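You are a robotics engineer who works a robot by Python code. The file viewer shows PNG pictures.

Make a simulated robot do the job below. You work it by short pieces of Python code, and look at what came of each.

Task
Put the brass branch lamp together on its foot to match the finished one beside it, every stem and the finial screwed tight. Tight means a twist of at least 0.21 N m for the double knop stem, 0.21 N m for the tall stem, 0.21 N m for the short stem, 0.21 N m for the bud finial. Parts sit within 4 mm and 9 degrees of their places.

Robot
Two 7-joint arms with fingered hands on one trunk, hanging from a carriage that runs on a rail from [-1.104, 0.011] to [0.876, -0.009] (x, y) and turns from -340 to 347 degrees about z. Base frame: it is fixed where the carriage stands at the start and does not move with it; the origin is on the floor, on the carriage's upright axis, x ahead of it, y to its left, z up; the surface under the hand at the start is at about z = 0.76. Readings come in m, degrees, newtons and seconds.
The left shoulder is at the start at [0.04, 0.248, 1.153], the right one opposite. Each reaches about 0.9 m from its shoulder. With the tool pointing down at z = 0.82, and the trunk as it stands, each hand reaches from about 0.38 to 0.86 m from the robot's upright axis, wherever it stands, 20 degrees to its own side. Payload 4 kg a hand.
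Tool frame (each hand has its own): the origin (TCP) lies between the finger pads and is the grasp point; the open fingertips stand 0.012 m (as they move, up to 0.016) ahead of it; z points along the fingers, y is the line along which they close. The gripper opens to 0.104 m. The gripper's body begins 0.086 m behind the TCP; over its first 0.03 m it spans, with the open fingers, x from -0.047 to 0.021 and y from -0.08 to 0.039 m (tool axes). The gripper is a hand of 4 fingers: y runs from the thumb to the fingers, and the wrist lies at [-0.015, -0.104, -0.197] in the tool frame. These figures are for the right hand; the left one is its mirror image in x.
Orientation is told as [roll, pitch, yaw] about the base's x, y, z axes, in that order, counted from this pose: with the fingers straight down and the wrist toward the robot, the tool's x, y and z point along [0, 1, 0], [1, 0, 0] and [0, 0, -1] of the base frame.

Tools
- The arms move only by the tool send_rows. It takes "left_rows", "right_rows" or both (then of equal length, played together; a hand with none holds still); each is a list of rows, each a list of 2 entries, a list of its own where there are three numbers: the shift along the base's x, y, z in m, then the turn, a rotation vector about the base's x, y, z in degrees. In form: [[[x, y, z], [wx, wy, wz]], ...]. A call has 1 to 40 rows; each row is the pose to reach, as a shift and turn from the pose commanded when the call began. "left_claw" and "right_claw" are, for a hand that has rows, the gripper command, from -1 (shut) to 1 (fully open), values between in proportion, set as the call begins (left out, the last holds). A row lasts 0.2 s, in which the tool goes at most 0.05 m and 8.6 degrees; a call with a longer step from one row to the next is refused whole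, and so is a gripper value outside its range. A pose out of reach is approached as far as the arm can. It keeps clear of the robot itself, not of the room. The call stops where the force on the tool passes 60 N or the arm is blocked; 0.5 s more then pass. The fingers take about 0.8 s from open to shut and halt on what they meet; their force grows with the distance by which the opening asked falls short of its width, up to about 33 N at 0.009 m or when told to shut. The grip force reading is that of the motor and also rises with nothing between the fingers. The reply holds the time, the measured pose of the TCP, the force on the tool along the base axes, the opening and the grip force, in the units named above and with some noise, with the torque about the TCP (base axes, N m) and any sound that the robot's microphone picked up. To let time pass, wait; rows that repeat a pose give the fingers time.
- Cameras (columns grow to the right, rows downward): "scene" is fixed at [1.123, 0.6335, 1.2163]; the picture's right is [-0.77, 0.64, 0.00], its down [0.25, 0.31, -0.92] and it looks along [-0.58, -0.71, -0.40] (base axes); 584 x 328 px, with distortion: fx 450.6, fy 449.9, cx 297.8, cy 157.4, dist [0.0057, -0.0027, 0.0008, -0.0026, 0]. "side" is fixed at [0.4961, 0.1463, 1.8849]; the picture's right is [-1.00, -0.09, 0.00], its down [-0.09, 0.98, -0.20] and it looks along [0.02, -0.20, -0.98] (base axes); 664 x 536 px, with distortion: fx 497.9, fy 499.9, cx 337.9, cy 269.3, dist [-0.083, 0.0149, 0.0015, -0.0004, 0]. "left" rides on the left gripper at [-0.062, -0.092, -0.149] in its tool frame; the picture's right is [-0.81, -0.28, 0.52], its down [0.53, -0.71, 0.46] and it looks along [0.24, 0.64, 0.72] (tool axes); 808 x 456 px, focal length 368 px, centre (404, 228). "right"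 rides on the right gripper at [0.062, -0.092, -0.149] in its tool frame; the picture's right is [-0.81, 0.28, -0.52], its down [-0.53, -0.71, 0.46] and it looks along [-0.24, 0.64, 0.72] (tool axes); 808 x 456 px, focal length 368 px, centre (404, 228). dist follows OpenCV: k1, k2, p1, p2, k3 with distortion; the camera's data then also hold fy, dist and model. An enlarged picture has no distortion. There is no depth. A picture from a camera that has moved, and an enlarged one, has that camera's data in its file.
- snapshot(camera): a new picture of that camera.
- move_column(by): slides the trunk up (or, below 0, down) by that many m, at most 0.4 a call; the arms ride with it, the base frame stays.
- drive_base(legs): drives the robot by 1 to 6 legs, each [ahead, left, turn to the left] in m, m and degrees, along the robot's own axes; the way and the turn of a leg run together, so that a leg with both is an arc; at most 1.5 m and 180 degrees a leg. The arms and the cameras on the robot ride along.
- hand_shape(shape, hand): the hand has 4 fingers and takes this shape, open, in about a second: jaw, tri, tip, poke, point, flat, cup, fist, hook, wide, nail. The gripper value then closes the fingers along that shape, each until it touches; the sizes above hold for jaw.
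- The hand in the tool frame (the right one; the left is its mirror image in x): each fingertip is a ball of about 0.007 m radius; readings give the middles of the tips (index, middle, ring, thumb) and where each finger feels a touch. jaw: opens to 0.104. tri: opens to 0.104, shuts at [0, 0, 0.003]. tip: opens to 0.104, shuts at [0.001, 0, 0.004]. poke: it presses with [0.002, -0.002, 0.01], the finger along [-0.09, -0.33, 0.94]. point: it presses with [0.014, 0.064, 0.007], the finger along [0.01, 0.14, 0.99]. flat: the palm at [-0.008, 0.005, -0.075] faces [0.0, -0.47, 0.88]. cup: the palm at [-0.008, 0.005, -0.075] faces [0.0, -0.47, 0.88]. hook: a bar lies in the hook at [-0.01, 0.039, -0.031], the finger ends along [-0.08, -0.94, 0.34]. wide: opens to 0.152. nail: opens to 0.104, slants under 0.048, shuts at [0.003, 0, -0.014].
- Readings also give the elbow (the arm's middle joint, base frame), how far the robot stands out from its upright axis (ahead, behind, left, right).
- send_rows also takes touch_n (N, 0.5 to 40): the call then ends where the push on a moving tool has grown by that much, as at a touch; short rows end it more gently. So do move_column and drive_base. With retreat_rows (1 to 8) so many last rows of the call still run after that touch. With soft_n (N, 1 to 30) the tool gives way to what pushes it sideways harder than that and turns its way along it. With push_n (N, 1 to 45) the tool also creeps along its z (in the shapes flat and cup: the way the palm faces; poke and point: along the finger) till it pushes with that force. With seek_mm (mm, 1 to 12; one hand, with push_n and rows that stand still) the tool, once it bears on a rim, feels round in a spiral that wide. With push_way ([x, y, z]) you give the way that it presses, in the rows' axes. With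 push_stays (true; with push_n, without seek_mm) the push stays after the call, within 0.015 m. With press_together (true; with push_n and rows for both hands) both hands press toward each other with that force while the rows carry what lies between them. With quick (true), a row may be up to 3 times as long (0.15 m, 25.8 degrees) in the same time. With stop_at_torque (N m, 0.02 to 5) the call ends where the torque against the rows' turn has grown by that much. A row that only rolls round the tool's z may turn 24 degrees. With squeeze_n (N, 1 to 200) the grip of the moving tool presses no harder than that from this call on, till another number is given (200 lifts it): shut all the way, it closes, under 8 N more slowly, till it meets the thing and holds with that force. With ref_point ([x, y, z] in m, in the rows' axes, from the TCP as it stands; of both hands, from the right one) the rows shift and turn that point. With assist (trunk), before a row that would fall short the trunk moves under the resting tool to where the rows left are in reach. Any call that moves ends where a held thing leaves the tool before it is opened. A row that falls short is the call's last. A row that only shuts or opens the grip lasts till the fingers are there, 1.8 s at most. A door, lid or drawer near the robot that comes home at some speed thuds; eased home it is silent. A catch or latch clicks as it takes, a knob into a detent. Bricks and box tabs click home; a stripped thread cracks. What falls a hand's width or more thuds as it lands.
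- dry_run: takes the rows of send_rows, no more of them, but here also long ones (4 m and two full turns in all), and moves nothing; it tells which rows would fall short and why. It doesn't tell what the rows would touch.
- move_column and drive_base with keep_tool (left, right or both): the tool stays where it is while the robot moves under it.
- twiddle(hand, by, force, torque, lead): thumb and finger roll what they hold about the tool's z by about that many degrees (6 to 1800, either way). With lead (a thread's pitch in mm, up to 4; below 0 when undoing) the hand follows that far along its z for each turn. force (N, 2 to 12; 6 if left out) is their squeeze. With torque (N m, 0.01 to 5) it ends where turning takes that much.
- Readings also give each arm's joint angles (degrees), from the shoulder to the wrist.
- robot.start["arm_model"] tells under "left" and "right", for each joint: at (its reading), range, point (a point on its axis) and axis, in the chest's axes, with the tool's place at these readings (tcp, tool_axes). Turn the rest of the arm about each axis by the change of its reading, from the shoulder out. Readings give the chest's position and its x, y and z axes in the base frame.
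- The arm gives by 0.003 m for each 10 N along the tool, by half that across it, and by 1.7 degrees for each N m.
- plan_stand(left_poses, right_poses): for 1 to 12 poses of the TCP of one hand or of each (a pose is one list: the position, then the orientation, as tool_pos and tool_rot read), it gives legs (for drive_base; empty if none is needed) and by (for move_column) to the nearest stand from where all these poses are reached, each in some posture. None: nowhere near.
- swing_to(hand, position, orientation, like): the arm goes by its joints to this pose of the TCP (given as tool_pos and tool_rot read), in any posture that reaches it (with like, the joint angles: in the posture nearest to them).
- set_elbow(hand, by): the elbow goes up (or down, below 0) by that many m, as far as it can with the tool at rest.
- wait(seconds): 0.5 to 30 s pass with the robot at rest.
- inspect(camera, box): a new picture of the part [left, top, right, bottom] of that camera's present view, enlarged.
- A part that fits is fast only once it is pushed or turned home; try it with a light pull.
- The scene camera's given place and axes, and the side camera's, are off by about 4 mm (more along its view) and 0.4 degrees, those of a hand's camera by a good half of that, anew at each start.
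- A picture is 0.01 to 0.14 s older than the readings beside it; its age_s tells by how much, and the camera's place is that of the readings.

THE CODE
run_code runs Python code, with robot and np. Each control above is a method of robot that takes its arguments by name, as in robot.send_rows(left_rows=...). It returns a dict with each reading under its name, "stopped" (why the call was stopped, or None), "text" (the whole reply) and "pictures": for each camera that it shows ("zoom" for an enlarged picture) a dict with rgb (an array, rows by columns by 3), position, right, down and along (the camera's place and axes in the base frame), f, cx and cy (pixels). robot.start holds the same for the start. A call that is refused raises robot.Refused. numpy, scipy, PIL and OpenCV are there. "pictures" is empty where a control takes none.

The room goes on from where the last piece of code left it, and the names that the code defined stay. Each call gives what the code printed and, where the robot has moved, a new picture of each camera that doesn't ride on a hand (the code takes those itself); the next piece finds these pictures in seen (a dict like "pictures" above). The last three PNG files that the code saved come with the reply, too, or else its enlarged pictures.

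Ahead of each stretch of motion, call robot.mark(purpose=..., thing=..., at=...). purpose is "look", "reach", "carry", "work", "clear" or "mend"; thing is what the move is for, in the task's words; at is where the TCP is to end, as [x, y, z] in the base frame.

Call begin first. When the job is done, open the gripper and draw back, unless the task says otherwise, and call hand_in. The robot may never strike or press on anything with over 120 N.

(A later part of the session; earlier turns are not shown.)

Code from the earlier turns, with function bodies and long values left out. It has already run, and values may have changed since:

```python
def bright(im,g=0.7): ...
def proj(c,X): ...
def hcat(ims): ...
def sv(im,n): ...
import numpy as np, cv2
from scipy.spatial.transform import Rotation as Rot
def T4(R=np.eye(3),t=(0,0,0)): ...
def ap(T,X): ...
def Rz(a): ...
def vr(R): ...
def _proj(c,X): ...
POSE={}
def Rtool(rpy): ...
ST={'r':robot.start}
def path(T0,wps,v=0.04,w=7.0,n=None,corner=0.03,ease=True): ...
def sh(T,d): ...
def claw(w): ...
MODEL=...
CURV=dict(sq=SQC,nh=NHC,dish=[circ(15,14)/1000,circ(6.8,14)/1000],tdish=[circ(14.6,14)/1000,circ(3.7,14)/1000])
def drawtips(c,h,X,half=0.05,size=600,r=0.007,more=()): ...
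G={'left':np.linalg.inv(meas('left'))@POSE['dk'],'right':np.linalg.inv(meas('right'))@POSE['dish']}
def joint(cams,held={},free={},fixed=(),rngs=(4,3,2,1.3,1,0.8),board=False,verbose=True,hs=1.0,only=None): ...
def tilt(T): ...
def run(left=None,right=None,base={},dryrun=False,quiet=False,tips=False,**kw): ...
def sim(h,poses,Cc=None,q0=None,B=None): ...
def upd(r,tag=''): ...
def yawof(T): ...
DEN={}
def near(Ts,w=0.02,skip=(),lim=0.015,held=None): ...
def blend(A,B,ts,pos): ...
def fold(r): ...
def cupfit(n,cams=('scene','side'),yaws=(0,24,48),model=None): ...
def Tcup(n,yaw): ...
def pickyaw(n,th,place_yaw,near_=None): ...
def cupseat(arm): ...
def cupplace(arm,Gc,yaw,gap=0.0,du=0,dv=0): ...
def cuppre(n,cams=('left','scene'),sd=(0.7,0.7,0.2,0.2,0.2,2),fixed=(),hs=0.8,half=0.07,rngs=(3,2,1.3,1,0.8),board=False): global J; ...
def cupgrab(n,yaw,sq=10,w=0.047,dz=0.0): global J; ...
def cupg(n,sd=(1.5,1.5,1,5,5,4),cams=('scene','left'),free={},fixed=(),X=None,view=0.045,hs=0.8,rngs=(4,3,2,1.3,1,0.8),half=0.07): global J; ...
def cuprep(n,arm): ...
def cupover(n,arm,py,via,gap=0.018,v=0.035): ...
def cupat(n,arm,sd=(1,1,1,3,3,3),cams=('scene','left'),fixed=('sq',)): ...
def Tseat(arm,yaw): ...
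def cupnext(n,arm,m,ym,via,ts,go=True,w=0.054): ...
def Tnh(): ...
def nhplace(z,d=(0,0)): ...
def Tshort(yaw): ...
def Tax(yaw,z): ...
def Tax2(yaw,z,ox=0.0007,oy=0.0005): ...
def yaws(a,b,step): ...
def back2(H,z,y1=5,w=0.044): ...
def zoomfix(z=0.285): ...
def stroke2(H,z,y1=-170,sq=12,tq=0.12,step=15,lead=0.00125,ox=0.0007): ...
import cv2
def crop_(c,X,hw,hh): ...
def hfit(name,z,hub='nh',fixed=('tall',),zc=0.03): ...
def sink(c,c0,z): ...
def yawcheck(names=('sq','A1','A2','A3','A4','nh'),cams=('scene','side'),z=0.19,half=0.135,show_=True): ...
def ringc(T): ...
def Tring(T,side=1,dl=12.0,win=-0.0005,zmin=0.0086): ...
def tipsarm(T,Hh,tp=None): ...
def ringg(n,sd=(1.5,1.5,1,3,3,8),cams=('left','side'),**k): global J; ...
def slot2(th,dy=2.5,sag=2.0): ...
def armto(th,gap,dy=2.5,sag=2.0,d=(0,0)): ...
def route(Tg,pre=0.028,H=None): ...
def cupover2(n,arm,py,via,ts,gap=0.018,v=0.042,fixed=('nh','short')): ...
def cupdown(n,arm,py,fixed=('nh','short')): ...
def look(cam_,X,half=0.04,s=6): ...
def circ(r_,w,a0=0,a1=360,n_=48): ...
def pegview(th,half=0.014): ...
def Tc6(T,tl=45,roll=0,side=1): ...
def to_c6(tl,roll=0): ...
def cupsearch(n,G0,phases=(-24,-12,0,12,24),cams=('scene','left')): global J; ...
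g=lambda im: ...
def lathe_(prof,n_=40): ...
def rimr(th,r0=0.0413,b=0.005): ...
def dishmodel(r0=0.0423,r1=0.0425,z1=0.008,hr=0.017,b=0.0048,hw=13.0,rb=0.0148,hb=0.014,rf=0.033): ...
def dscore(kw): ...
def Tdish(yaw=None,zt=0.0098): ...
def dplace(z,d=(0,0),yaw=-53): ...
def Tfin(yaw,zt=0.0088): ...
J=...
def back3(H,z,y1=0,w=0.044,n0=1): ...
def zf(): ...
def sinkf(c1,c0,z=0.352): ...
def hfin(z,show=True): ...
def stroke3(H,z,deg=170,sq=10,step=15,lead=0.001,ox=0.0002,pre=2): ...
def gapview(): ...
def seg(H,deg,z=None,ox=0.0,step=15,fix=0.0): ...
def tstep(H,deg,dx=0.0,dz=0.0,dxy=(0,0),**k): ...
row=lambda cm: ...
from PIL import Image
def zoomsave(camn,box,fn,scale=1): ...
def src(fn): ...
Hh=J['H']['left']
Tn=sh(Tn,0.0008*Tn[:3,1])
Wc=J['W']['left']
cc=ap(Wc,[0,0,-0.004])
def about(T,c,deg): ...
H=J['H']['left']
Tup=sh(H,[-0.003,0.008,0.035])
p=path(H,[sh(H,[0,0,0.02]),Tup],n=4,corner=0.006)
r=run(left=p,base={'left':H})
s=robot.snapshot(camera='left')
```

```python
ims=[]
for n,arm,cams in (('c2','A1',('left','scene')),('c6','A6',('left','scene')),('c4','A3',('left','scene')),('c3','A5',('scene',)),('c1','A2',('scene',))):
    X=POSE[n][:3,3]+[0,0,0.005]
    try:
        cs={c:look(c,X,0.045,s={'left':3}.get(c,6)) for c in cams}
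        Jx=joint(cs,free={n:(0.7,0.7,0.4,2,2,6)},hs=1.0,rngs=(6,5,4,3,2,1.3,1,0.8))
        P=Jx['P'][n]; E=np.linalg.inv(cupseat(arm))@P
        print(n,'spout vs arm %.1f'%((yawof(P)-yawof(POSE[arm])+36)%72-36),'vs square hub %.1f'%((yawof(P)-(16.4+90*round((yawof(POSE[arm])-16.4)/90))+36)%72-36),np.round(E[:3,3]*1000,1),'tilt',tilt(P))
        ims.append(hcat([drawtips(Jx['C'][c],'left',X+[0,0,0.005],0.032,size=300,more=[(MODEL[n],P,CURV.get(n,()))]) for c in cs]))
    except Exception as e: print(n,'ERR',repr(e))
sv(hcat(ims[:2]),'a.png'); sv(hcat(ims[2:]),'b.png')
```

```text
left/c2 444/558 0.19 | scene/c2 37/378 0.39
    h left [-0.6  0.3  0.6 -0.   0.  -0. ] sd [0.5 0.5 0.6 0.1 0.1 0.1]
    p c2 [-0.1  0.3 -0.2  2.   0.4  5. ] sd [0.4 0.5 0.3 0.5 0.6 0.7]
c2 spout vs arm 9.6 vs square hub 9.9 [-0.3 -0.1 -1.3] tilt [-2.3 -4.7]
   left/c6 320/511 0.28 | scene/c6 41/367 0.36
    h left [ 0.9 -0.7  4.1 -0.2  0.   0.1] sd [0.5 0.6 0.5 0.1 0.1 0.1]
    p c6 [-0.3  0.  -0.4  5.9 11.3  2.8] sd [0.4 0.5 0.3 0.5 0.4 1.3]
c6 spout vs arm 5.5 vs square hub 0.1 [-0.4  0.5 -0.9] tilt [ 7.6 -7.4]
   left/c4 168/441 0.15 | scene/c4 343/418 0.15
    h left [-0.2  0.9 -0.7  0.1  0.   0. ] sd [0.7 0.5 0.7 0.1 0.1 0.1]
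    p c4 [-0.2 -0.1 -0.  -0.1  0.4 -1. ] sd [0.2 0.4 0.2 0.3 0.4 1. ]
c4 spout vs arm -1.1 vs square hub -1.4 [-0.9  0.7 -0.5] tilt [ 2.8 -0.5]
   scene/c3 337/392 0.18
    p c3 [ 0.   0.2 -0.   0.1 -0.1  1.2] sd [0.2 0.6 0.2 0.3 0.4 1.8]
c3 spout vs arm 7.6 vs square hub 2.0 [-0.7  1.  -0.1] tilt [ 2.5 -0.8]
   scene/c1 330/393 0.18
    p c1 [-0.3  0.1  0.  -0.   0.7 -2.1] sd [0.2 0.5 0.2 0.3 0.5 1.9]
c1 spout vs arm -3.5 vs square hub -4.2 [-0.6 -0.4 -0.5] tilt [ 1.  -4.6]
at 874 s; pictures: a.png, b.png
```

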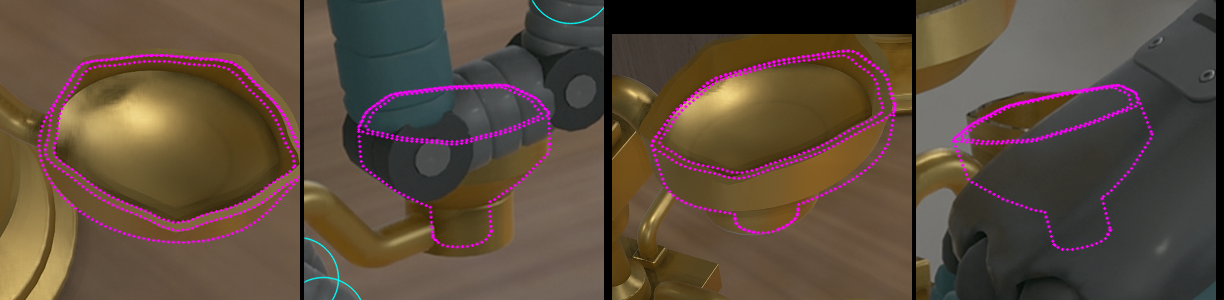

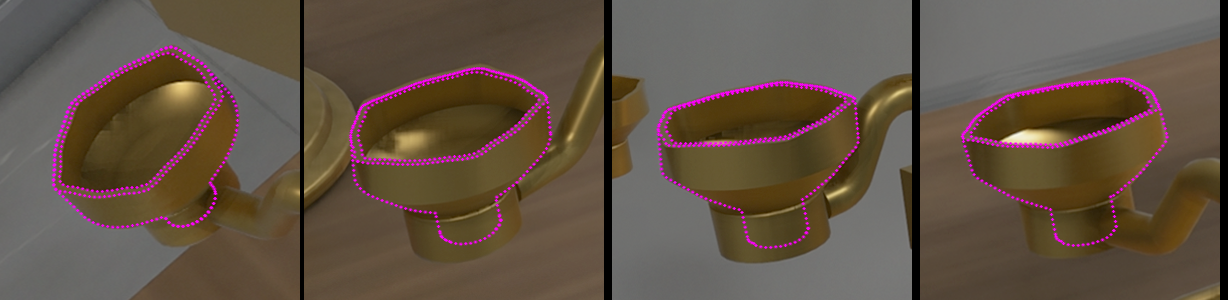

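```python
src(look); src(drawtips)
def rect(c,T,z=0.018,half=0.028,size=560):
    """rectify camera picture onto the plane z of the cup frame T (axes: arm direction = +x)"""
    u=np.linspace(-half,half,size); U,V=np.meshgrid(u,-u)
    X=ap(T,np.c_[U.ravel(),V.ravel(),np.full(U.size,z)])
    uv=_proj(c,X).astype(np.float32).reshape(size,size,2)
    return cv2.remap(c['rgb'],uv[...,0],uv[...,1],cv2.INTER_CUBIC)
cs2=look('left',POSE['c2'][:3,3]+[0,0,0.012],0.05,s=3); print(type(cs2), list(cs2.keys()))
print(np.round(np.vstack(CURV['c5'])[:,2].max(),4) if len(CURV['c5']) else None, DEN['c5'][:,2].max())
```

```text
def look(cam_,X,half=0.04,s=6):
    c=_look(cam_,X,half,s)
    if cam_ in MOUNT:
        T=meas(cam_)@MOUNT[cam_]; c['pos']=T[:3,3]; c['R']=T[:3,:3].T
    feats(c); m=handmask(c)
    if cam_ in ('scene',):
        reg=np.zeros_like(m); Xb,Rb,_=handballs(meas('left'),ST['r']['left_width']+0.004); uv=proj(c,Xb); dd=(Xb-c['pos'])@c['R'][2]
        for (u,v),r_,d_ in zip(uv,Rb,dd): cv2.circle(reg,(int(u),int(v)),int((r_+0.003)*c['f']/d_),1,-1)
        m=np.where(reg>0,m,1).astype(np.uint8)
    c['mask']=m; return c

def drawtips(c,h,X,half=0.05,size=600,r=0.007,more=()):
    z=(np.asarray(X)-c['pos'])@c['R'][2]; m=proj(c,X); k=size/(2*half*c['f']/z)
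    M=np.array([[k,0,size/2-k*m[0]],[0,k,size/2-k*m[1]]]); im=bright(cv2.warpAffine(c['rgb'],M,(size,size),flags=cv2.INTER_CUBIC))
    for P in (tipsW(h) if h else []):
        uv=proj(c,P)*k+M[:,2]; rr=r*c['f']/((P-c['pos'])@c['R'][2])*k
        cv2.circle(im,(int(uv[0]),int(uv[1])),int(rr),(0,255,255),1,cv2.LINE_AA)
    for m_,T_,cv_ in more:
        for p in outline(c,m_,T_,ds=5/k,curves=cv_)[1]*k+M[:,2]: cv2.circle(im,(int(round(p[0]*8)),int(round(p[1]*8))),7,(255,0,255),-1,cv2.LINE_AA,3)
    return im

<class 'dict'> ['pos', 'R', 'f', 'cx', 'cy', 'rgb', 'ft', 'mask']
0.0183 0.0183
at 874 s; pictures: 3663_zoom.png, 3664_zoom.png
```

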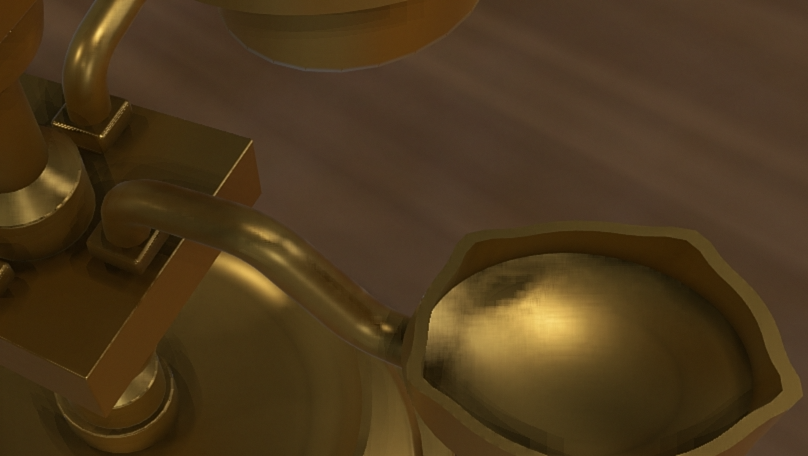

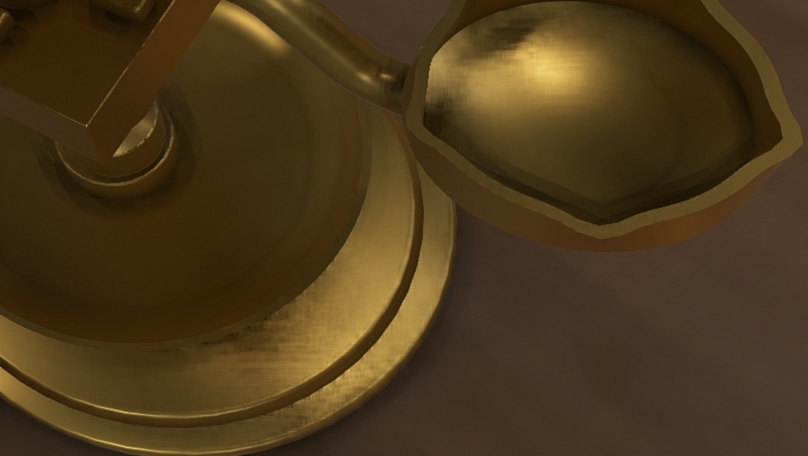

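```python
def rect(c,T,z=0.0183,half=0.028,size=420):
    u=np.linspace(-half,half,size); U,V=np.meshgrid(u,-u)
    X=ap(T,np.c_[U.ravel(),V.ravel(),np.full(U.size,z)])
    uv=proj(c,X).astype(np.float32).reshape(size,size,2)
    im=bright(cv2.remap(c['rgb'],uv[...,0],uv[...,1],cv2.INTER_CUBIC)).copy()
    for k in range(5):
        for d,col in ((0,(0,255,255)),(9,(255,0,255)),(-9,(255,0,255))):
            a=np.radians(72*k+d); p0=size/2+np.array([np.cos(a),-np.sin(a)])*0.0225/half*size/2; p1=size/2+np.array([np.cos(a),-np.sin(a)])*0.0275/half*size/2
            cv2.line(im,tuple(p0.astype(int)),tuple(p1.astype(int)),col,1,cv2.LINE_AA)
    cv2.circle(im,(size//2,size//2),int(0.0208/half*size/2),(0,255,0),1,cv2.LINE_AA)
    return im
def cupframe(n,arm):
    P=POSE[n].copy(); return P@T4(Rz(yawof(POSE[arm])-yawof(P)),[0,0,0])
ims=[]; CS={}
for n,arm,cn in (('c5','A4','left'),('c2','A1','left'),('c6','A6','left'),('c4','A3','left'),('c3','A5','scene'),('c1','A2','scene'),('c3','A5','side'),('c1','A2','side'),('c6','A6','side'),('c2','A1','side')):
    c=look(cn,POSE[n][:3,3]+[0,0,0.012],0.04,s=3 if cn=='left' else 6); CS[n,cn]=c
    im=rect(c,cupframe(n,arm)); cv2.putText(im,n+' '+cn,(5,20),cv2.FONT_HERSHEY_SIMPLEX,0.6,(255,255,255),1); ims.append(im)
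sv(hcat(ims[:3]),'a.png'); sv(hcat(ims[3:6]),'b.png'); sv(hcat(ims[6:]),'c.png')
```

```text
at 874 s; pictures: a.png, b.png, c.png
```

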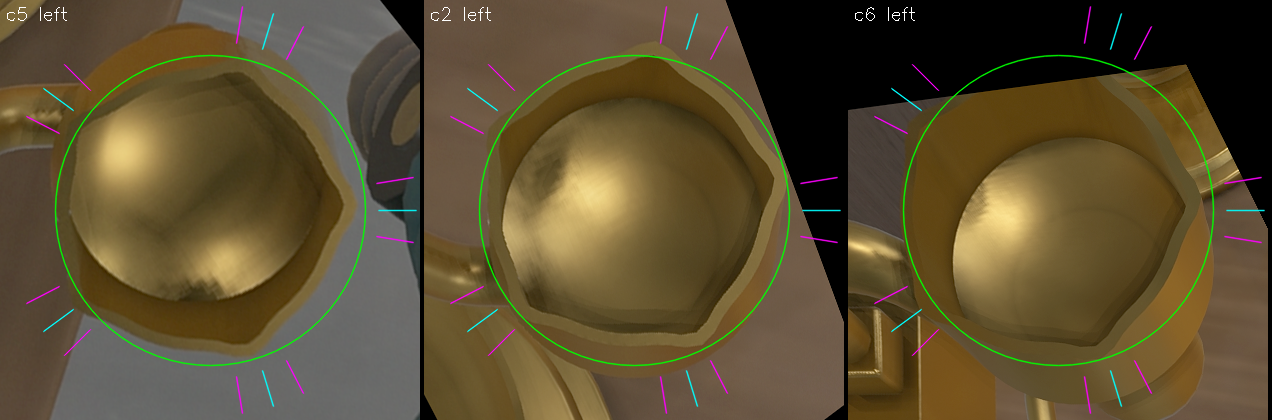

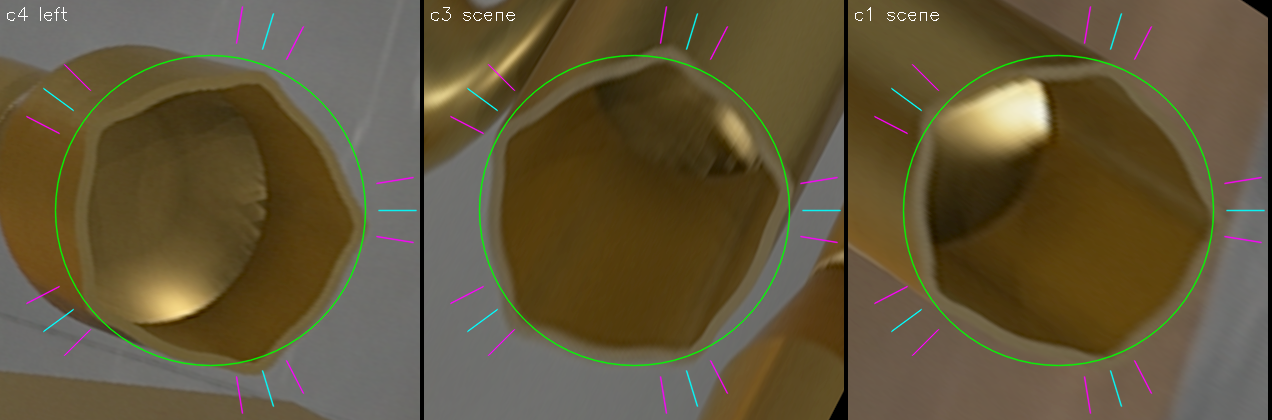

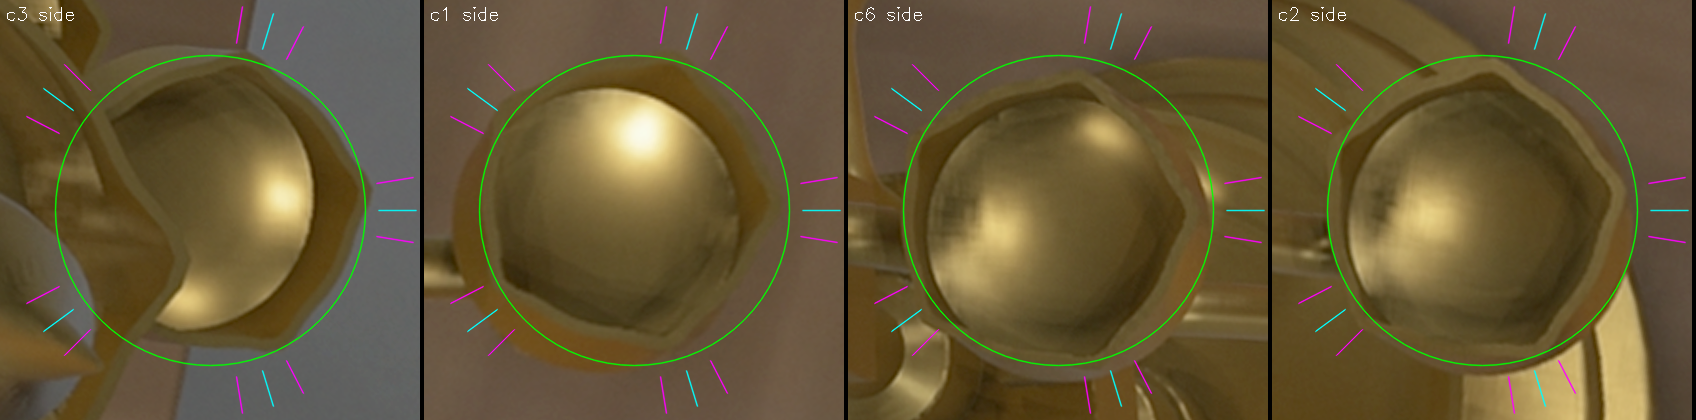

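```python
POSE['c2']=POSE['c2']@T4(Rz(yawof(POSE['A1'])+8.5-yawof(POSE['c2'])),[0,0,0])
def Ttilt(n,yaw,t,hz=0.0142):
    R=Rtool([0,0,yaw]); R=R@Rot.from_rotvec([0,np.radians(t),0]).as_matrix()
    c=ap(POSE[n],[0,0,hz]); return T4(R,c-R@np.array([0,-0.0008,0.004]))
print(np.round(Ttilt('c2',-70,35),3))
for t in (25,32,40):
  for yaw in (-85,-70,-55,-40):
    Tg=Ttilt('c2',yaw,t); print(t,yaw,end='')
    res={}
    near([Tg,sh(Tg,-0.02*Tg[:3,2]),about(Tg,POSE['c2'][:3,3],-9)],w=0.054,skip=('c2',),lim=0.03)
```

```text
[[ 0.77   0.342  0.539  0.796]
 [ 0.28  -0.94   0.196  0.049]
 [ 0.574  0.    -0.819  0.929]
 [ 0.     0.     0.     1.   ]]
25 -85  near {'A1': (np.float64(17.7), 'thumb', 2), 'A6': (np.float64(11.9), 'ring', 1), 'c6': (np.float64(3.5), 'palm', 0)}
25 -70  near {'A1': (np.float64(17.9), 'thumb', 0), 'A6': (np.float64(11.5), 'palm', 0), 'c6': (np.float64(2.5), 'palm', 0)}
25 -55  near {'A1': (np.float64(18.2), 'thumb', 0), 'A6': (np.float64(9.7), 'palm', 0), 'c6': (np.float64(0.7), 'palm', 0)}
25 -40  near {'A1': (np.float64(18.2), 'middle', 0), 'A6': (np.float64(7.3), 'palm', 0), 'c6': (np.float64(-1.7), 'palm', 0)}
32 -85  near {'A1': (np.float64(17.6), 'thumb', 2), 'A6': (np.float64(19.3), 'ring', 2), 'c6': (np.float64(13.9), 'palm', 2)}
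32 -70  near {'A1': (np.float64(17.9), 'thumb', 2), 'A6': (np.float64(20.6), 'ring', 1), 'c6': (np.float64(13.6), 'palm', 0)}
32 -55  near {'A1': (np.float64(18.2), 'thumb', 0), 'A6': (np.float64(20.7), 'palm', 0), 'c6': (np.float64(12.3), 'palm', 0)}
32 -40  near {'A1': (np.float64(18.2), 'index', 2), 'A6': (np.float64(18.5), 'palm', 0), 'c6': (np.float64(10.2), 'palm', 0)}
40 -85  near {'A1': (np.float64(17.6), 'thumb', 2), 'A6': (np.float64(27.2), 'ring', 2), 'c6': (np.float64(26.0), 'palm', 2)}
40 -70  near {'A1': (np.float64(17.8), 'thumb', 2), 'A6': (np.float64(28.5), 'ring', 2), 'c6': (np.float64(26.6), 'palm', 0)}
40 -55  near {'A1': (np.float64(17.9), 'index', 2), 'A6': (np.float64(28.7), 'ring', 1), 'c6': (np.float64(25.7), 'palm', 0)}
40 -40  near {'A1': (np.float64(17.7), 'index', 2), 'A6': (np.float64(27.2), 'ring', 1), 'c6': (np.float64(23.8), 'palm', 0)}
at 874 s; pictures: none, as the robot has not moved
```

```python
H=J['H']['left']
Y2,TL2=-60.0,36.0
Tg2=Ttilt('c2',Y2,TL2); Tpre2=sh(Tg2,-0.03*Tg2[:3,2])
wp=blend(H,Tpre2,[0.3,0.75],[[0.815,0.178,0.985],[0.758,0.115,0.982]])+[sh(Tpre2,[-0.018,0.004,0.016]),Tpre2]
p2=path(H,wp,v=0.03,w=6.5,corner=0.025); print(len(p2))
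near(p2,w=0.054,lim=0.04); near([Tg2,about(Tg2,POSE['c2'][:3,3],-10)],w=0.054,lim=0.03)
Q=sim('left',p2+[Tg2,about(Tg2,POSE['c2'][:3,3],-10)]); print(np.round(Q[::3]))
run(left=p2+[Tg2,about(Tg2,POSE['c2'][:3,3],-5),about(Tg2,POSE['c2'][:3,3],-10)],base={'left':H},dryrun=True)
print(np.round(np.array([T[:3,3] for T in p2]),3))
```

```text
14
  near {'A1': (np.float64(37.8), 'index', 13), 'A6': (np.float64(-2.4), 'middle', 8), 'c2': (np.float64(19.7), 'index', 13), 'c5': (np.float64(25.4), 'index', 0), 'c6': (np.float64(-1.7), 'middle', 8), 'short': (np.float64(35.7), 'index', 4), 'tdish': (np.float64(26.7), 'index', 2), 'nh': (np.float64(20.4), 'index', 5)}
  near {'A1': (np.float64(18.0), 'thumb', 1), 'A6': (np.float64(25.6), 'ring', 1), 'c2': (np.float64(5.3), 'thumb', 0), 'c6': (np.float64(19.4), 'palm', 0)}
  sim left [  56.   45. -106.  127.   -6.  -58.   31.] e 0.000 sw 79 min j2 40 elb [0.66 0.45 1.21] {}
[[  55.   62.  -86.  127.   24.  -61.   68.]
 [  55.   66.  -90.  136.   15.  -63.   60.]
 [  53.   62.  -95.  140.    5.  -68.   52.]
 [  53.   52. -101.  140.   -4.  -75.   43.]
 [  54.   40. -103.  132.   -5.  -76.   36.]
 [  56.   45. -106.  127.   -6.  -58.   31.]]
17 rows: every row is in reach
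[[0.854 0.175 0.967]
 [0.843 0.176 0.972]
 [0.829 0.176 0.978]
 [0.817 0.173 0.982]
 [0.805 0.166 0.984]
 [0.794 0.155 0.984]
 [0.783 0.142 0.983]
 [0.771 0.129 0.983]
 [0.762 0.113 0.981]
 [0.76  0.094 0.978]
 [0.761 0.071 0.974]
 [0.766 0.047 0.967]
 [0.775 0.042 0.959]
 [0.781 0.04  0.953]]
at 874 s; pictures: scene, side
```

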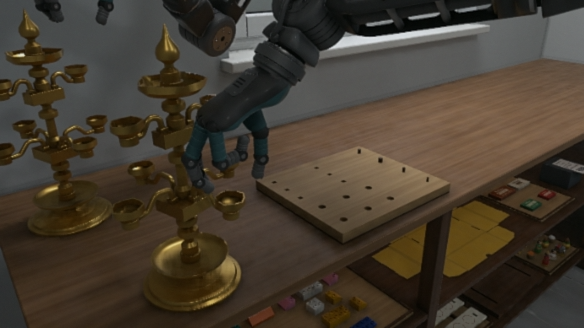

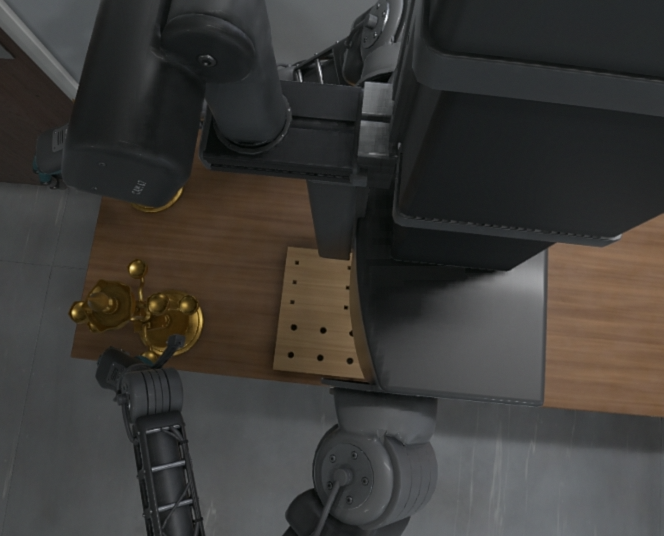

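```python
wp=blend(H,Tpre2,[0.35,0.85,1.0],[[0.795,0.19,0.98],[0.728,0.13,0.972],[0.735,0.045,0.966]])+[Tpre2]
p2=path(H,wp,v=0.03,w=6.5,corner=0.03); print(len(p2))
dense=[]
for a,b in zip([H]+p2[:-1],p2): dense+=blend(a,b,[0.33,0.66,1.0],[a[:3,3]+(b[:3,3]-a[:3,3])*t for t in (0.33,0.66,1.0)])
nr=near(dense,w=0.054,lim=0.04)
Q=sim('left',p2+[Tg2,about(Tg2,POSE['c2'][:3,3],-10)])
ok=run(left=p2+[Tg2,about(Tg2,POSE['c2'][:3,3],-5),about(Tg2,POSE['c2'][:3,3],-10)],base={'left':H},dryrun=True)
print(np.round(np.array([T[:3,3] for T in p2]),3))
```

```text
17
  near {'A1': (np.float64(37.8), 'index', 50), 'A6': (np.float64(26.4), 'ring', 50), 'c2': (np.float64(19.7), 'index', 50), 'c5': (np.float64(24.2), 'index', 1), 'c6': (np.float64(25.5), 'middle', 27), 'tdish': (np.float64(30.4), 'palm', 0)}
  sim left [  54.   45. -103.  127.   -6.  -58.   29.] e 0.000 sw 77 min j2 40 elb [0.65 0.45 1.2 ] {}
20 rows: left hand would fall short: row 9, 10, 11 (row 9: joint 4 at its end (1 is at the shoulder); short by 0.017 m and 5.0 degrees; another posture of the arm reaches the last pose; with assist the robot looks for a place from which the rows are in reach)
[[0.852 0.176 0.966]
 [0.839 0.179 0.969]
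 [0.823 0.183 0.973]
 [0.808 0.185 0.976]
 [0.794 0.183 0.978]
 [0.781 0.177 0.978]
 [0.769 0.167 0.977]
 [0.758 0.156 0.976]
 [0.745 0.145 0.974]
 [0.736 0.131 0.972]
 [0.731 0.114 0.971]
 [0.731 0.095 0.97 ]
 [0.733 0.071 0.968]
 [0.741 0.051 0.965]
 [0.757 0.043 0.96 ]
 [0.773 0.041 0.956]
 [0.781 0.04  0.953]]
at 874 s; pictures: scene, side
```

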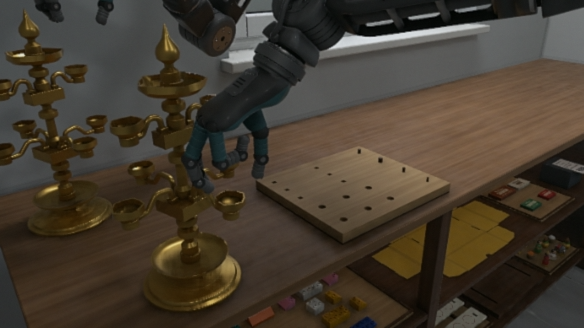

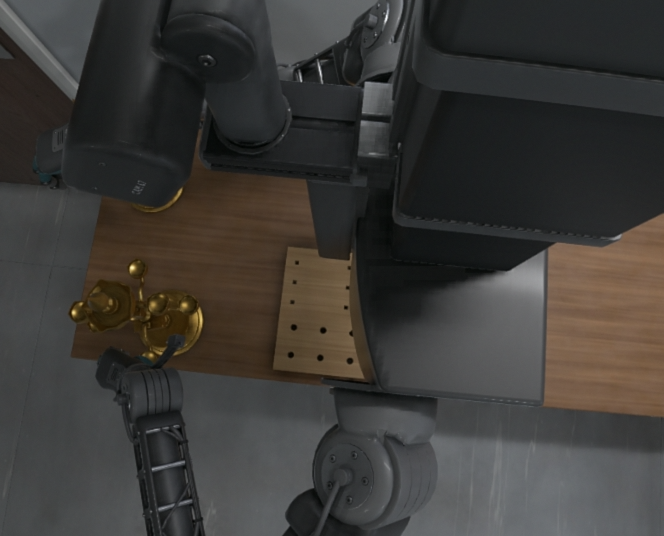

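```python
import io,contextlib,itertools
print(robot.start['arm_model']['left'][3] if isinstance(robot.start['arm_model']['left'],list) else {k:(v if k!='joints' else v[3]) for k,v in robot.start['arm_model']['left'].items()})
def quiet(fn,*a,**k):
    with contextlib.redirect_stdout(io.StringIO()): return fn(*a,**k)
def densify(H,p):
    d=[]
    for a,b in zip([H]+p[:-1],p): d+=blend(a,b,[0.5,1.0],[a[:3,3]+(b[:3,3]-a[:3,3])*t for t in (0.5,1.0)])
    return d
Tv=Ttilt('c2',Y2,0)
res=[]
for x2,z2,tl1,tl2,yw1 in itertools.product((0.728,0.738),(0.945,0.955),(0,8),(12,20),(-35,-45)):
    def mk(pos,yaw,t): T=Ttilt('c2',yaw,t); T[:3,3]=pos; return T
    wp=[mk([0.797,0.185,0.968],yw1,tl1),mk([x2,0.125,z2],Y2,tl2),mk([x2+0.008,0.045,z2+0.004],Y2,TL2-4),Tpre2]
    p=path(H,wp,v=0.03,w=6.5,corner=0.03)
    nr=quiet(near,densify(H,p),w=0.054,lim=0.04); Q=quiet(sim,'left',p)
    m=min((v[0],k) for k,v in nr.items() if k!='c2')
    res.append((round(Q[:,3].max(),1),float(m[0]),m[1],float(nr['c2'][0]),len(p),(x2,z2,tl1,tl2,yw1),p))
for r_ in sorted(res,key=lambda r:r[0])[:32]: print(r_[:-1])
```

```text
{'at': [41.88, 17.44, -9.92, 107.31, 18.98, -108.29, 15.02], 'range': [[-66.0, 170.0], [-23.0, 147.0], [-147.0, 147.0], [2.0, 144.0], [-164.0, 164.0], [-115.0, 115.0], [-172.0, 172.0]], 'point': [[0.04, 0.1765, 0.0], [0.04, 0.2483, 0.0], [0.102, 0.2774, -0.0691], [0.2703, 0.3404, -0.2114], [0.3571, 0.3201, -0.1363], [0.4871, 0.2612, 0.0555], [0.5202, 0.2612, 0.0115]], 'axis': [[0.0, -1.0, 0.0], [0.7445, 0.0, 0.6676], [-0.6369, -0.2996, 0.7103], [0.0688, -0.9398, -0.3348], [-0.5436, 0.2461, -0.8025], [-0.2071, -0.9658, -0.1559], [-0.6018, 0.0001, 0.7987]], 'slides': [False, False, False, False, False, False, False], 'tcp': [0.5915, 0.2462, -0.1418], 'tool_axes': [[0.0001, 1.0, -0.0001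], [1.0, -0.0001, 0.0], [0.0, -0.0001, -1.0]]}
(np.float64(137.8), 22.8, 'c5', 13.6, 16, (0.738, 0.945, 0, 12, -35))
(np.float64(137.8), 22.6, 'c5', 13.6, 16, (0.738, 0.945, 8, 12, -35))
(np.float64(137.9), 22.7, 'c5', 13.6, 17, (0.738, 0.945, 0, 12, -45))
(np.float64(137.9), 22.7, 'c5', 13.6, 17, (0.738, 0.945, 8, 12, -45))
(np.float64(138.8), 22.7, 'c5', 14.0, 17, (0.738, 0.945, 0, 20, -35))
(np.float64(138.8), 22.7, 'c5', 13.9, 17, (0.738, 0.945, 0, 20, -45))
(np.float64(138.9), 22.7, 'c5', 19.2, 17, (0.728, 0.945, 0, 12, -35))
(np.float64(138.9), 22.6, 'c5', 19.3, 17, (0.728, 0.945, 8, 12, -35))
(np.float64(138.9), 22.6, 'c5', 13.9, 16, (0.738, 0.945, 8, 20, -35))
(np.float64(138.9), 22.7, 'c5', 13.9, 16, (0.738, 0.945, 8, 20, -45))
(np.float64(139.0), 22.7, 'c5', 19.1, 17, (0.728, 0.945, 0, 12, -45))
(np.float64(139.0), 22.7, 'c5', 19.0, 17, (0.728, 0.945, 8, 12, -45))
(np.float64(139.1), 22.8, 'A6', 19.7, 16, (0.738, 0.955, 0, 12, -35))
(np.float64(139.1), 22.6, 'c5', 19.7, 16, (0.738, 0.955, 8, 12, -35))
(np.float64(139.2), 22.7, 'c5', 19.7, 17, (0.738, 0.955, 0, 12, -45))
(np.float64(139.2), 22.7, 'c5', 19.7, 17, (0.738, 0.955, 8, 12, -45))
(np.float64(139.9), 22.7, 'c5', 19.2, 17, (0.728, 0.945, 0, 20, -35))
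(np.float64(140.0), 22.7, 'c5', 19.2, 18, (0.728, 0.945, 0, 20, -45))
(np.float64(140.0), 22.6, 'c5', 19.2, 17, (0.728, 0.945, 8, 20, -35))
(np.float64(140.0), 22.7, 'c5', 19.2, 17, (0.728, 0.945, 8, 20, -45))
(np.float64(140.0), 22.7, 'c5', 19.7, 17, (0.738, 0.955, 0, 20, -35))
(np.float64(140.1), 22.7, 'c5', 19.7, 17, (0.738, 0.955, 0, 20, -45))
(np.float64(140.1), 22.6, 'c5', 19.7, 16, (0.738, 0.955, 8, 20, -35))
(np.float64(140.2), 22.6, 'c5', 19.7, 17, (0.728, 0.955, 8, 12, -35))
(np.float64(140.2), 22.6, 'A6', 19.7, 16, (0.738, 0.955, 8, 20, -45))
(np.float64(140.3), 22.7, 'c5', 19.7, 17, (0.728, 0.955, 0, 12, -35))
(np.float64(140.3), 22.7, 'c5', 19.7, 17, (0.728, 0.955, 0, 12, -45))
(np.float64(140.4), 22.7, 'c5', 19.7, 17, (0.728, 0.955, 8, 12, -45))
(np.float64(141.2), 22.7, 'c5', 19.7, 17, (0.728, 0.955, 0, 20, -35))
(np.float64(141.3), 22.7, 'c5', 19.7, 18, (0.728, 0.955, 0, 20, -45))
(np.float64(141.3), 22.6, 'c5', 19.7, 17, (0.728, 0.955, 8, 20, -35))
(np.float64(141.3), 22.7, 'c5', 19.7, 17, (0.728, 0.955, 8, 20, -45))
at 874 s; pictures: none, as the robot has not moved
```

```python
p2=[r_[-1] for r_ in res if r_[5]==(0.738,0.955,8,12,-35)][0]
near(densify(H,p2),w=0.054,lim=0.04); sim('left',p2)
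if run(left=p2+[Tg2,about(Tg2,POSE['c2'][:3,3],-5),about(Tg2,POSE['c2'][:3,3],-10)],base={'left':H},dryrun=True):
    robot.mark(purpose='mend',thing='second cup whose spout is out of line with its arm',at=Tg2[:3,3].round(3).tolist())
    r=run(left=p2,base={'left':H})
    cuppre('c2',sd=(0.7,0.7,0.4,1.5,1.5,5),fixed=('A1',),hs=1.5,rngs=(5,4,3,2,1.3,1,0.8))
    print('spout vs arm %.1f'%((yawof(POSE['c2'])-yawof(POSE['A1'])+36)%72-36))
    s=robot.snapshot(camera='left'); Image.fromarray(s['pictures']['left']['rgb']).save('lf.png')
```

```text
near {'A1': (np.float64(37.8), 'index', 31), 'A4': (np.float64(37.6), 'index', 3), 'A6': (np.float64(22.9), 'middle', 17), 'c2': (np.float64(19.7), 'index', 31), 'c5': (np.float64(22.6), 'index', 2), 'c6': (np.float64(26.5), 'middle', 17), 'tdish': (np.float64(30.5), 'palm', 0), 'nh': (np.float64(36.6), 'index', 10)}
  sim left [  51.   40. -100.  130.   -6.  -74.   33.] e 0.000 sw 69 min j2 40 elb [0.65 0.43 1.18] {}
19 rows: every row is in reach
   left rows 16 err mm [ 0.2 -0.8 -0.7] deg [-0.1  0.3  0. ]
t=877.1  {'left joints allow a turn': [250.0, -130.0], 'stands out': [0.591, 0.094, 0.503, 0.38], 'chest position': [0.4072, -0.0044, 1.3502], 'stops so far': 2}
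  left tool_pos=[0.7796,0.039,0.9569] tool_rot=[35.7,0.1,-60.0] force=[0.3,0.0,-0.5] torque=[-0.02,-0.02,-0.02] width=0.0545 finger_force=0.0 joint angles=[50.8,40.0,-99.7,131.2,-5.0,-75.1,33.2] elbow=[0.6566,0.4293,1.1747]
   left/c2 268/432 0.15 | left/A1 87/276 0.18 | scene/c2 326/381 0.24 | scene/A1 297/354 0.20
    h left [-0.6  0.5  0.   0.1 -0.   0. ] sd [0.6 0.2 0.5 0.1 0.1 0.1]
    p c2 [ 0.5  0.7  0.5  0.  -0.2  0.9] sd [0.2 0.2 0.1 0.3 0.3 1.1]
   c2 [0.7995 0.0523 0.9122] phase 62.1 hand-off [-18.5 -12.4  40.4]
spout vs arm 9.4
at 877 s; pictures: scene, side, a.png, lf.png
```

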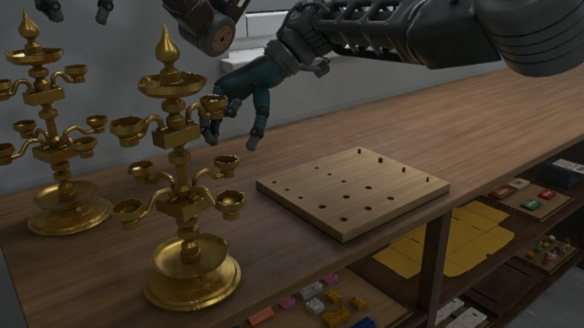

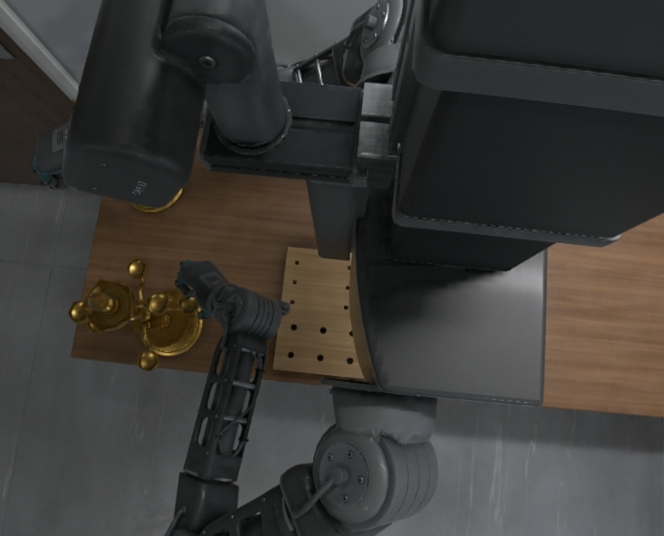

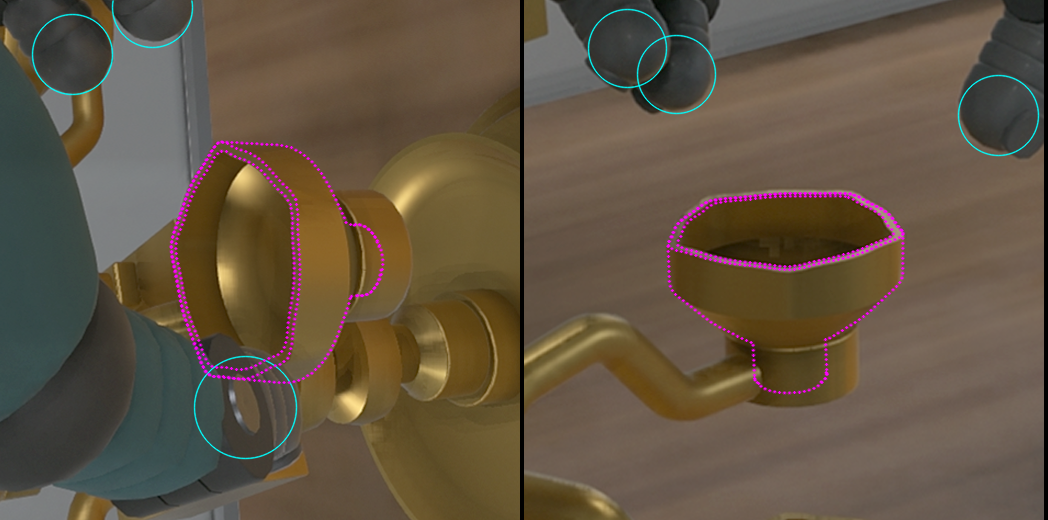

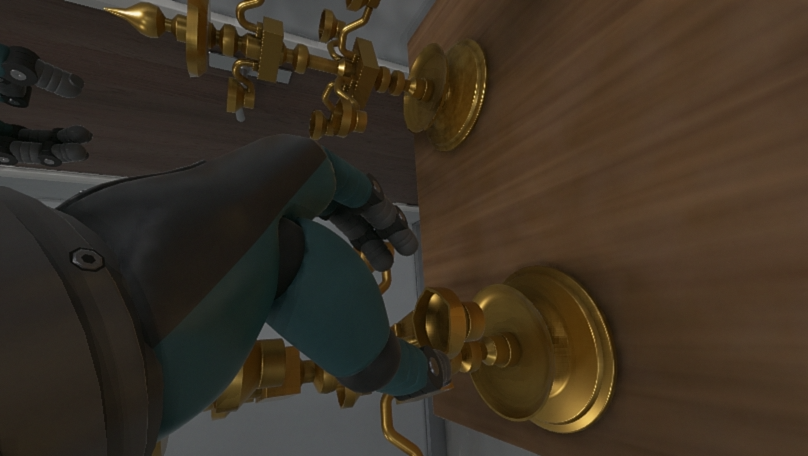

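```python
H=J['H']['left']; Tg2=Ttilt('c2',Y2,TL2,hz=0.0145)
near([Tg2],w=0.054,lim=0.03)
robot.mark(purpose='mend',thing='second cup whose spout is out of line with its arm',at=Tg2[:3,3].round(3).tolist())
r=run(left=path(H,[sh(Tg2,-0.016*Tg2[:3,2]),Tg2],n=5,corner=0.004),base={'left':H},quiet=False,touch_n=3)
cuppre('c2',sd=(0.3,0.3,0.1,0.3,0.3,1),fixed=('A1',)); Hh=J['H']['left']; Tn=Ttilt('c2',Y2,TL2,hz=0.0145); print('  err',np.round((Hh-Tn)[:3,3]*1000,1),r['stopped'])
print('tips in cup',np.round(ap(np.linalg.inv(POSE['c2']@T4(Rz(Y2-yawof(POSE['c2'])),[0,0,0]))@Hh,np.array(ST['r']['left_fingertips'])[[0,1,3]])*1000,1))
```

```text
near {'A1': (np.float64(18.0), 'index', 0), 'A6': (np.float64(25.0), 'ring', 0), 'c2': (np.float64(5.4), 'thumb', 0), 'c6': (np.float64(18.5), 'palm', 0)}
   left rows 5 err mm [ 0.7 -0.7 -0.4] deg [ 0.2  0.  -0.1]
t=878.9  {'left joints allow a turn': [250.0, -140.0], 'stands out': [0.591, 0.094, 0.509, 0.38], 'chest position': [0.4072, -0.0044, 1.3502], 'stops so far': 2}
  left tool_pos=[0.7958,0.0486,0.9338] tool_rot=[36.1,0.2,-60.1] force=[0.7,0.3,1.0] torque=[0.04,0.01,0.03] width=0.0545 finger_force=0.1 joint angles=[50.1,41.2,-100.0,127.1,-6.4,-70.3,33.5] elbow=[0.6518,0.4302,1.1778]
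   left/c2 245/419 0.18 | left/A1 94/284 0.26 | scene/c2 329/381 0.25 | scene/A1 287/354 0.20
    h left [ 0.8  0.8  0.3  0.1 -0.1 -0. ] sd [0.5 0.1 0.3 0.1 0.1 0.1]
    p c2 [ 0.1  0.   0.1 -0.   0.  -0.1] sd [0.1 0.1 0.1 0.2 0.2 0.7]
   c2 [0.7996 0.0524 0.9122] phase 62.0 hand-off [-1.  -2.4 17.6]
  err [ 1.4  0.1 -0.1] None
tips in cup [[ 34.5  -5.9  10.5]
 [ 35.2   8.6  19.5]
 [-33.3   1.1  13.9]]
at 879 s; pictures: scene, side, a.png
```

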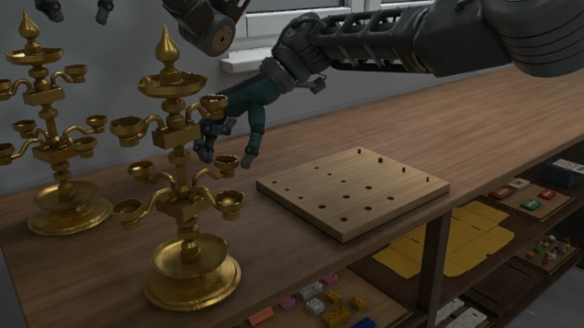

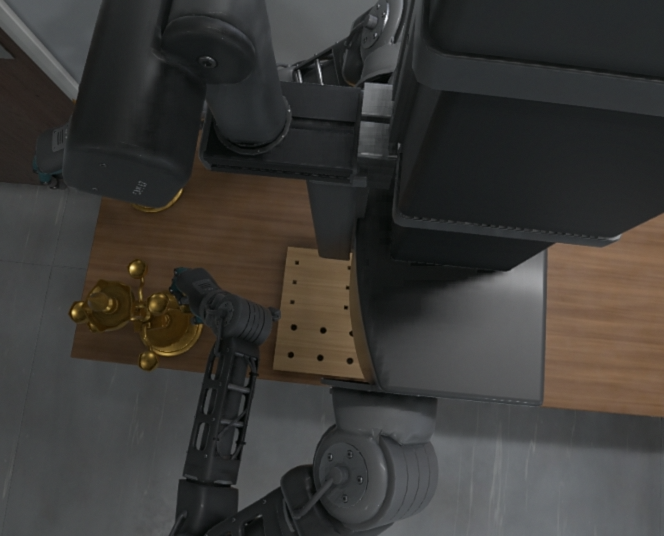

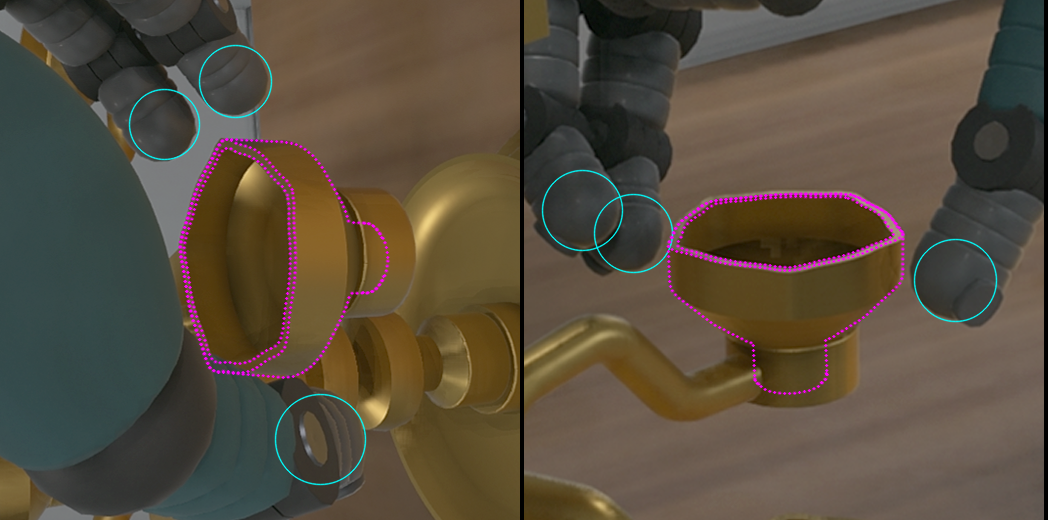

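```python
r=run(left=[Tn,Tn,Tn,Tn],base={'left':Hh},left_claw=-1,squeeze_n=7,quiet=False)
if r['left_finger_force']<3.5: r=upd(robot.wait(seconds=0.5))
G['left']=np.linalg.inv(Tn)@POSE['c2']
cupat('c2','A1')
print(r['left_force'],r['left_finger_force'],r['left_width'])
```

```text
left rows 4 err mm [-3.  -1.9  0.6] deg [-0.3 -0.2 -0.2]
t=880.2  {'left joints allow a turn': [250.0, -140.0], 'stands out': [0.591, 0.094, 0.51, 0.38], 'chest position': [0.4072, -0.0044, 1.3502], 'stops so far': 2}
  left tool_pos=[0.7922,0.0475,0.9348] tool_rot=[36.0,-0.4,-60.2] force=[0.0,0.0,-0.5] mean force=[0.22,0.37,-0.01] torque=[-0.01,-0.01,0.02] width=0.0303 finger_force=4.8 joint angles=[49.7,41.4,-100.0,127.4,-7.2,-70.0,34.1] elbow=[0.649,0.4299,1.1769]
   scene/left 258/382 0.25 | scene/A1 286/353 0.19 | scene/sq 198/348 0.24 | left/left 225/413 0.20 | left/A1 63/283 0.11 | left/sq 21/437 0.20
    h left [ 1.5  1.2 -0.1  0.1 -0.1 -0. ] sd [0.6 0.3 0.3 0.1 0.1 0.1]
    g left [-1.6 -0.8 -0.2 -2.3 -0.7  0.7] sd [0.5 0.3 0.3 0.4 0.3 1.4]
    p A1 [ 0.1  0.1  0.  -0.1 -0.1 -0.2] sd [0.2 0.3 0.2 0.5 0.2 0.2]
   c2 rel F [-87.8 -24.9 156.4] tilt [-1.9 -4. ]
   in-hand change: deg [ 2.3 -0.5  0.6] tips [[-8.6, 20.5, 3.9], [8.5, 20.7, 3.9], [0.0, -26.4, 2.9]] touch [[-5.8, 15.2, 5.9], [7.1, 16.1, 4.4], None, [1.1, -20.0, 4.1]] 4.8
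   tips in part [[7.8, 22.3, 11.3], [-6.6, 21.2, 20.5], [3.8, -25.1, 14.4]] part yaw -153.5
   peg tip in ring frame [ -0.7  -1.7 -10.1] tilt [-2.1  5.2] spout 10.0
[0.0, 0.0, -0.5] 4.8 0.0303
at 881 s; pictures: scene, side, a.png
```

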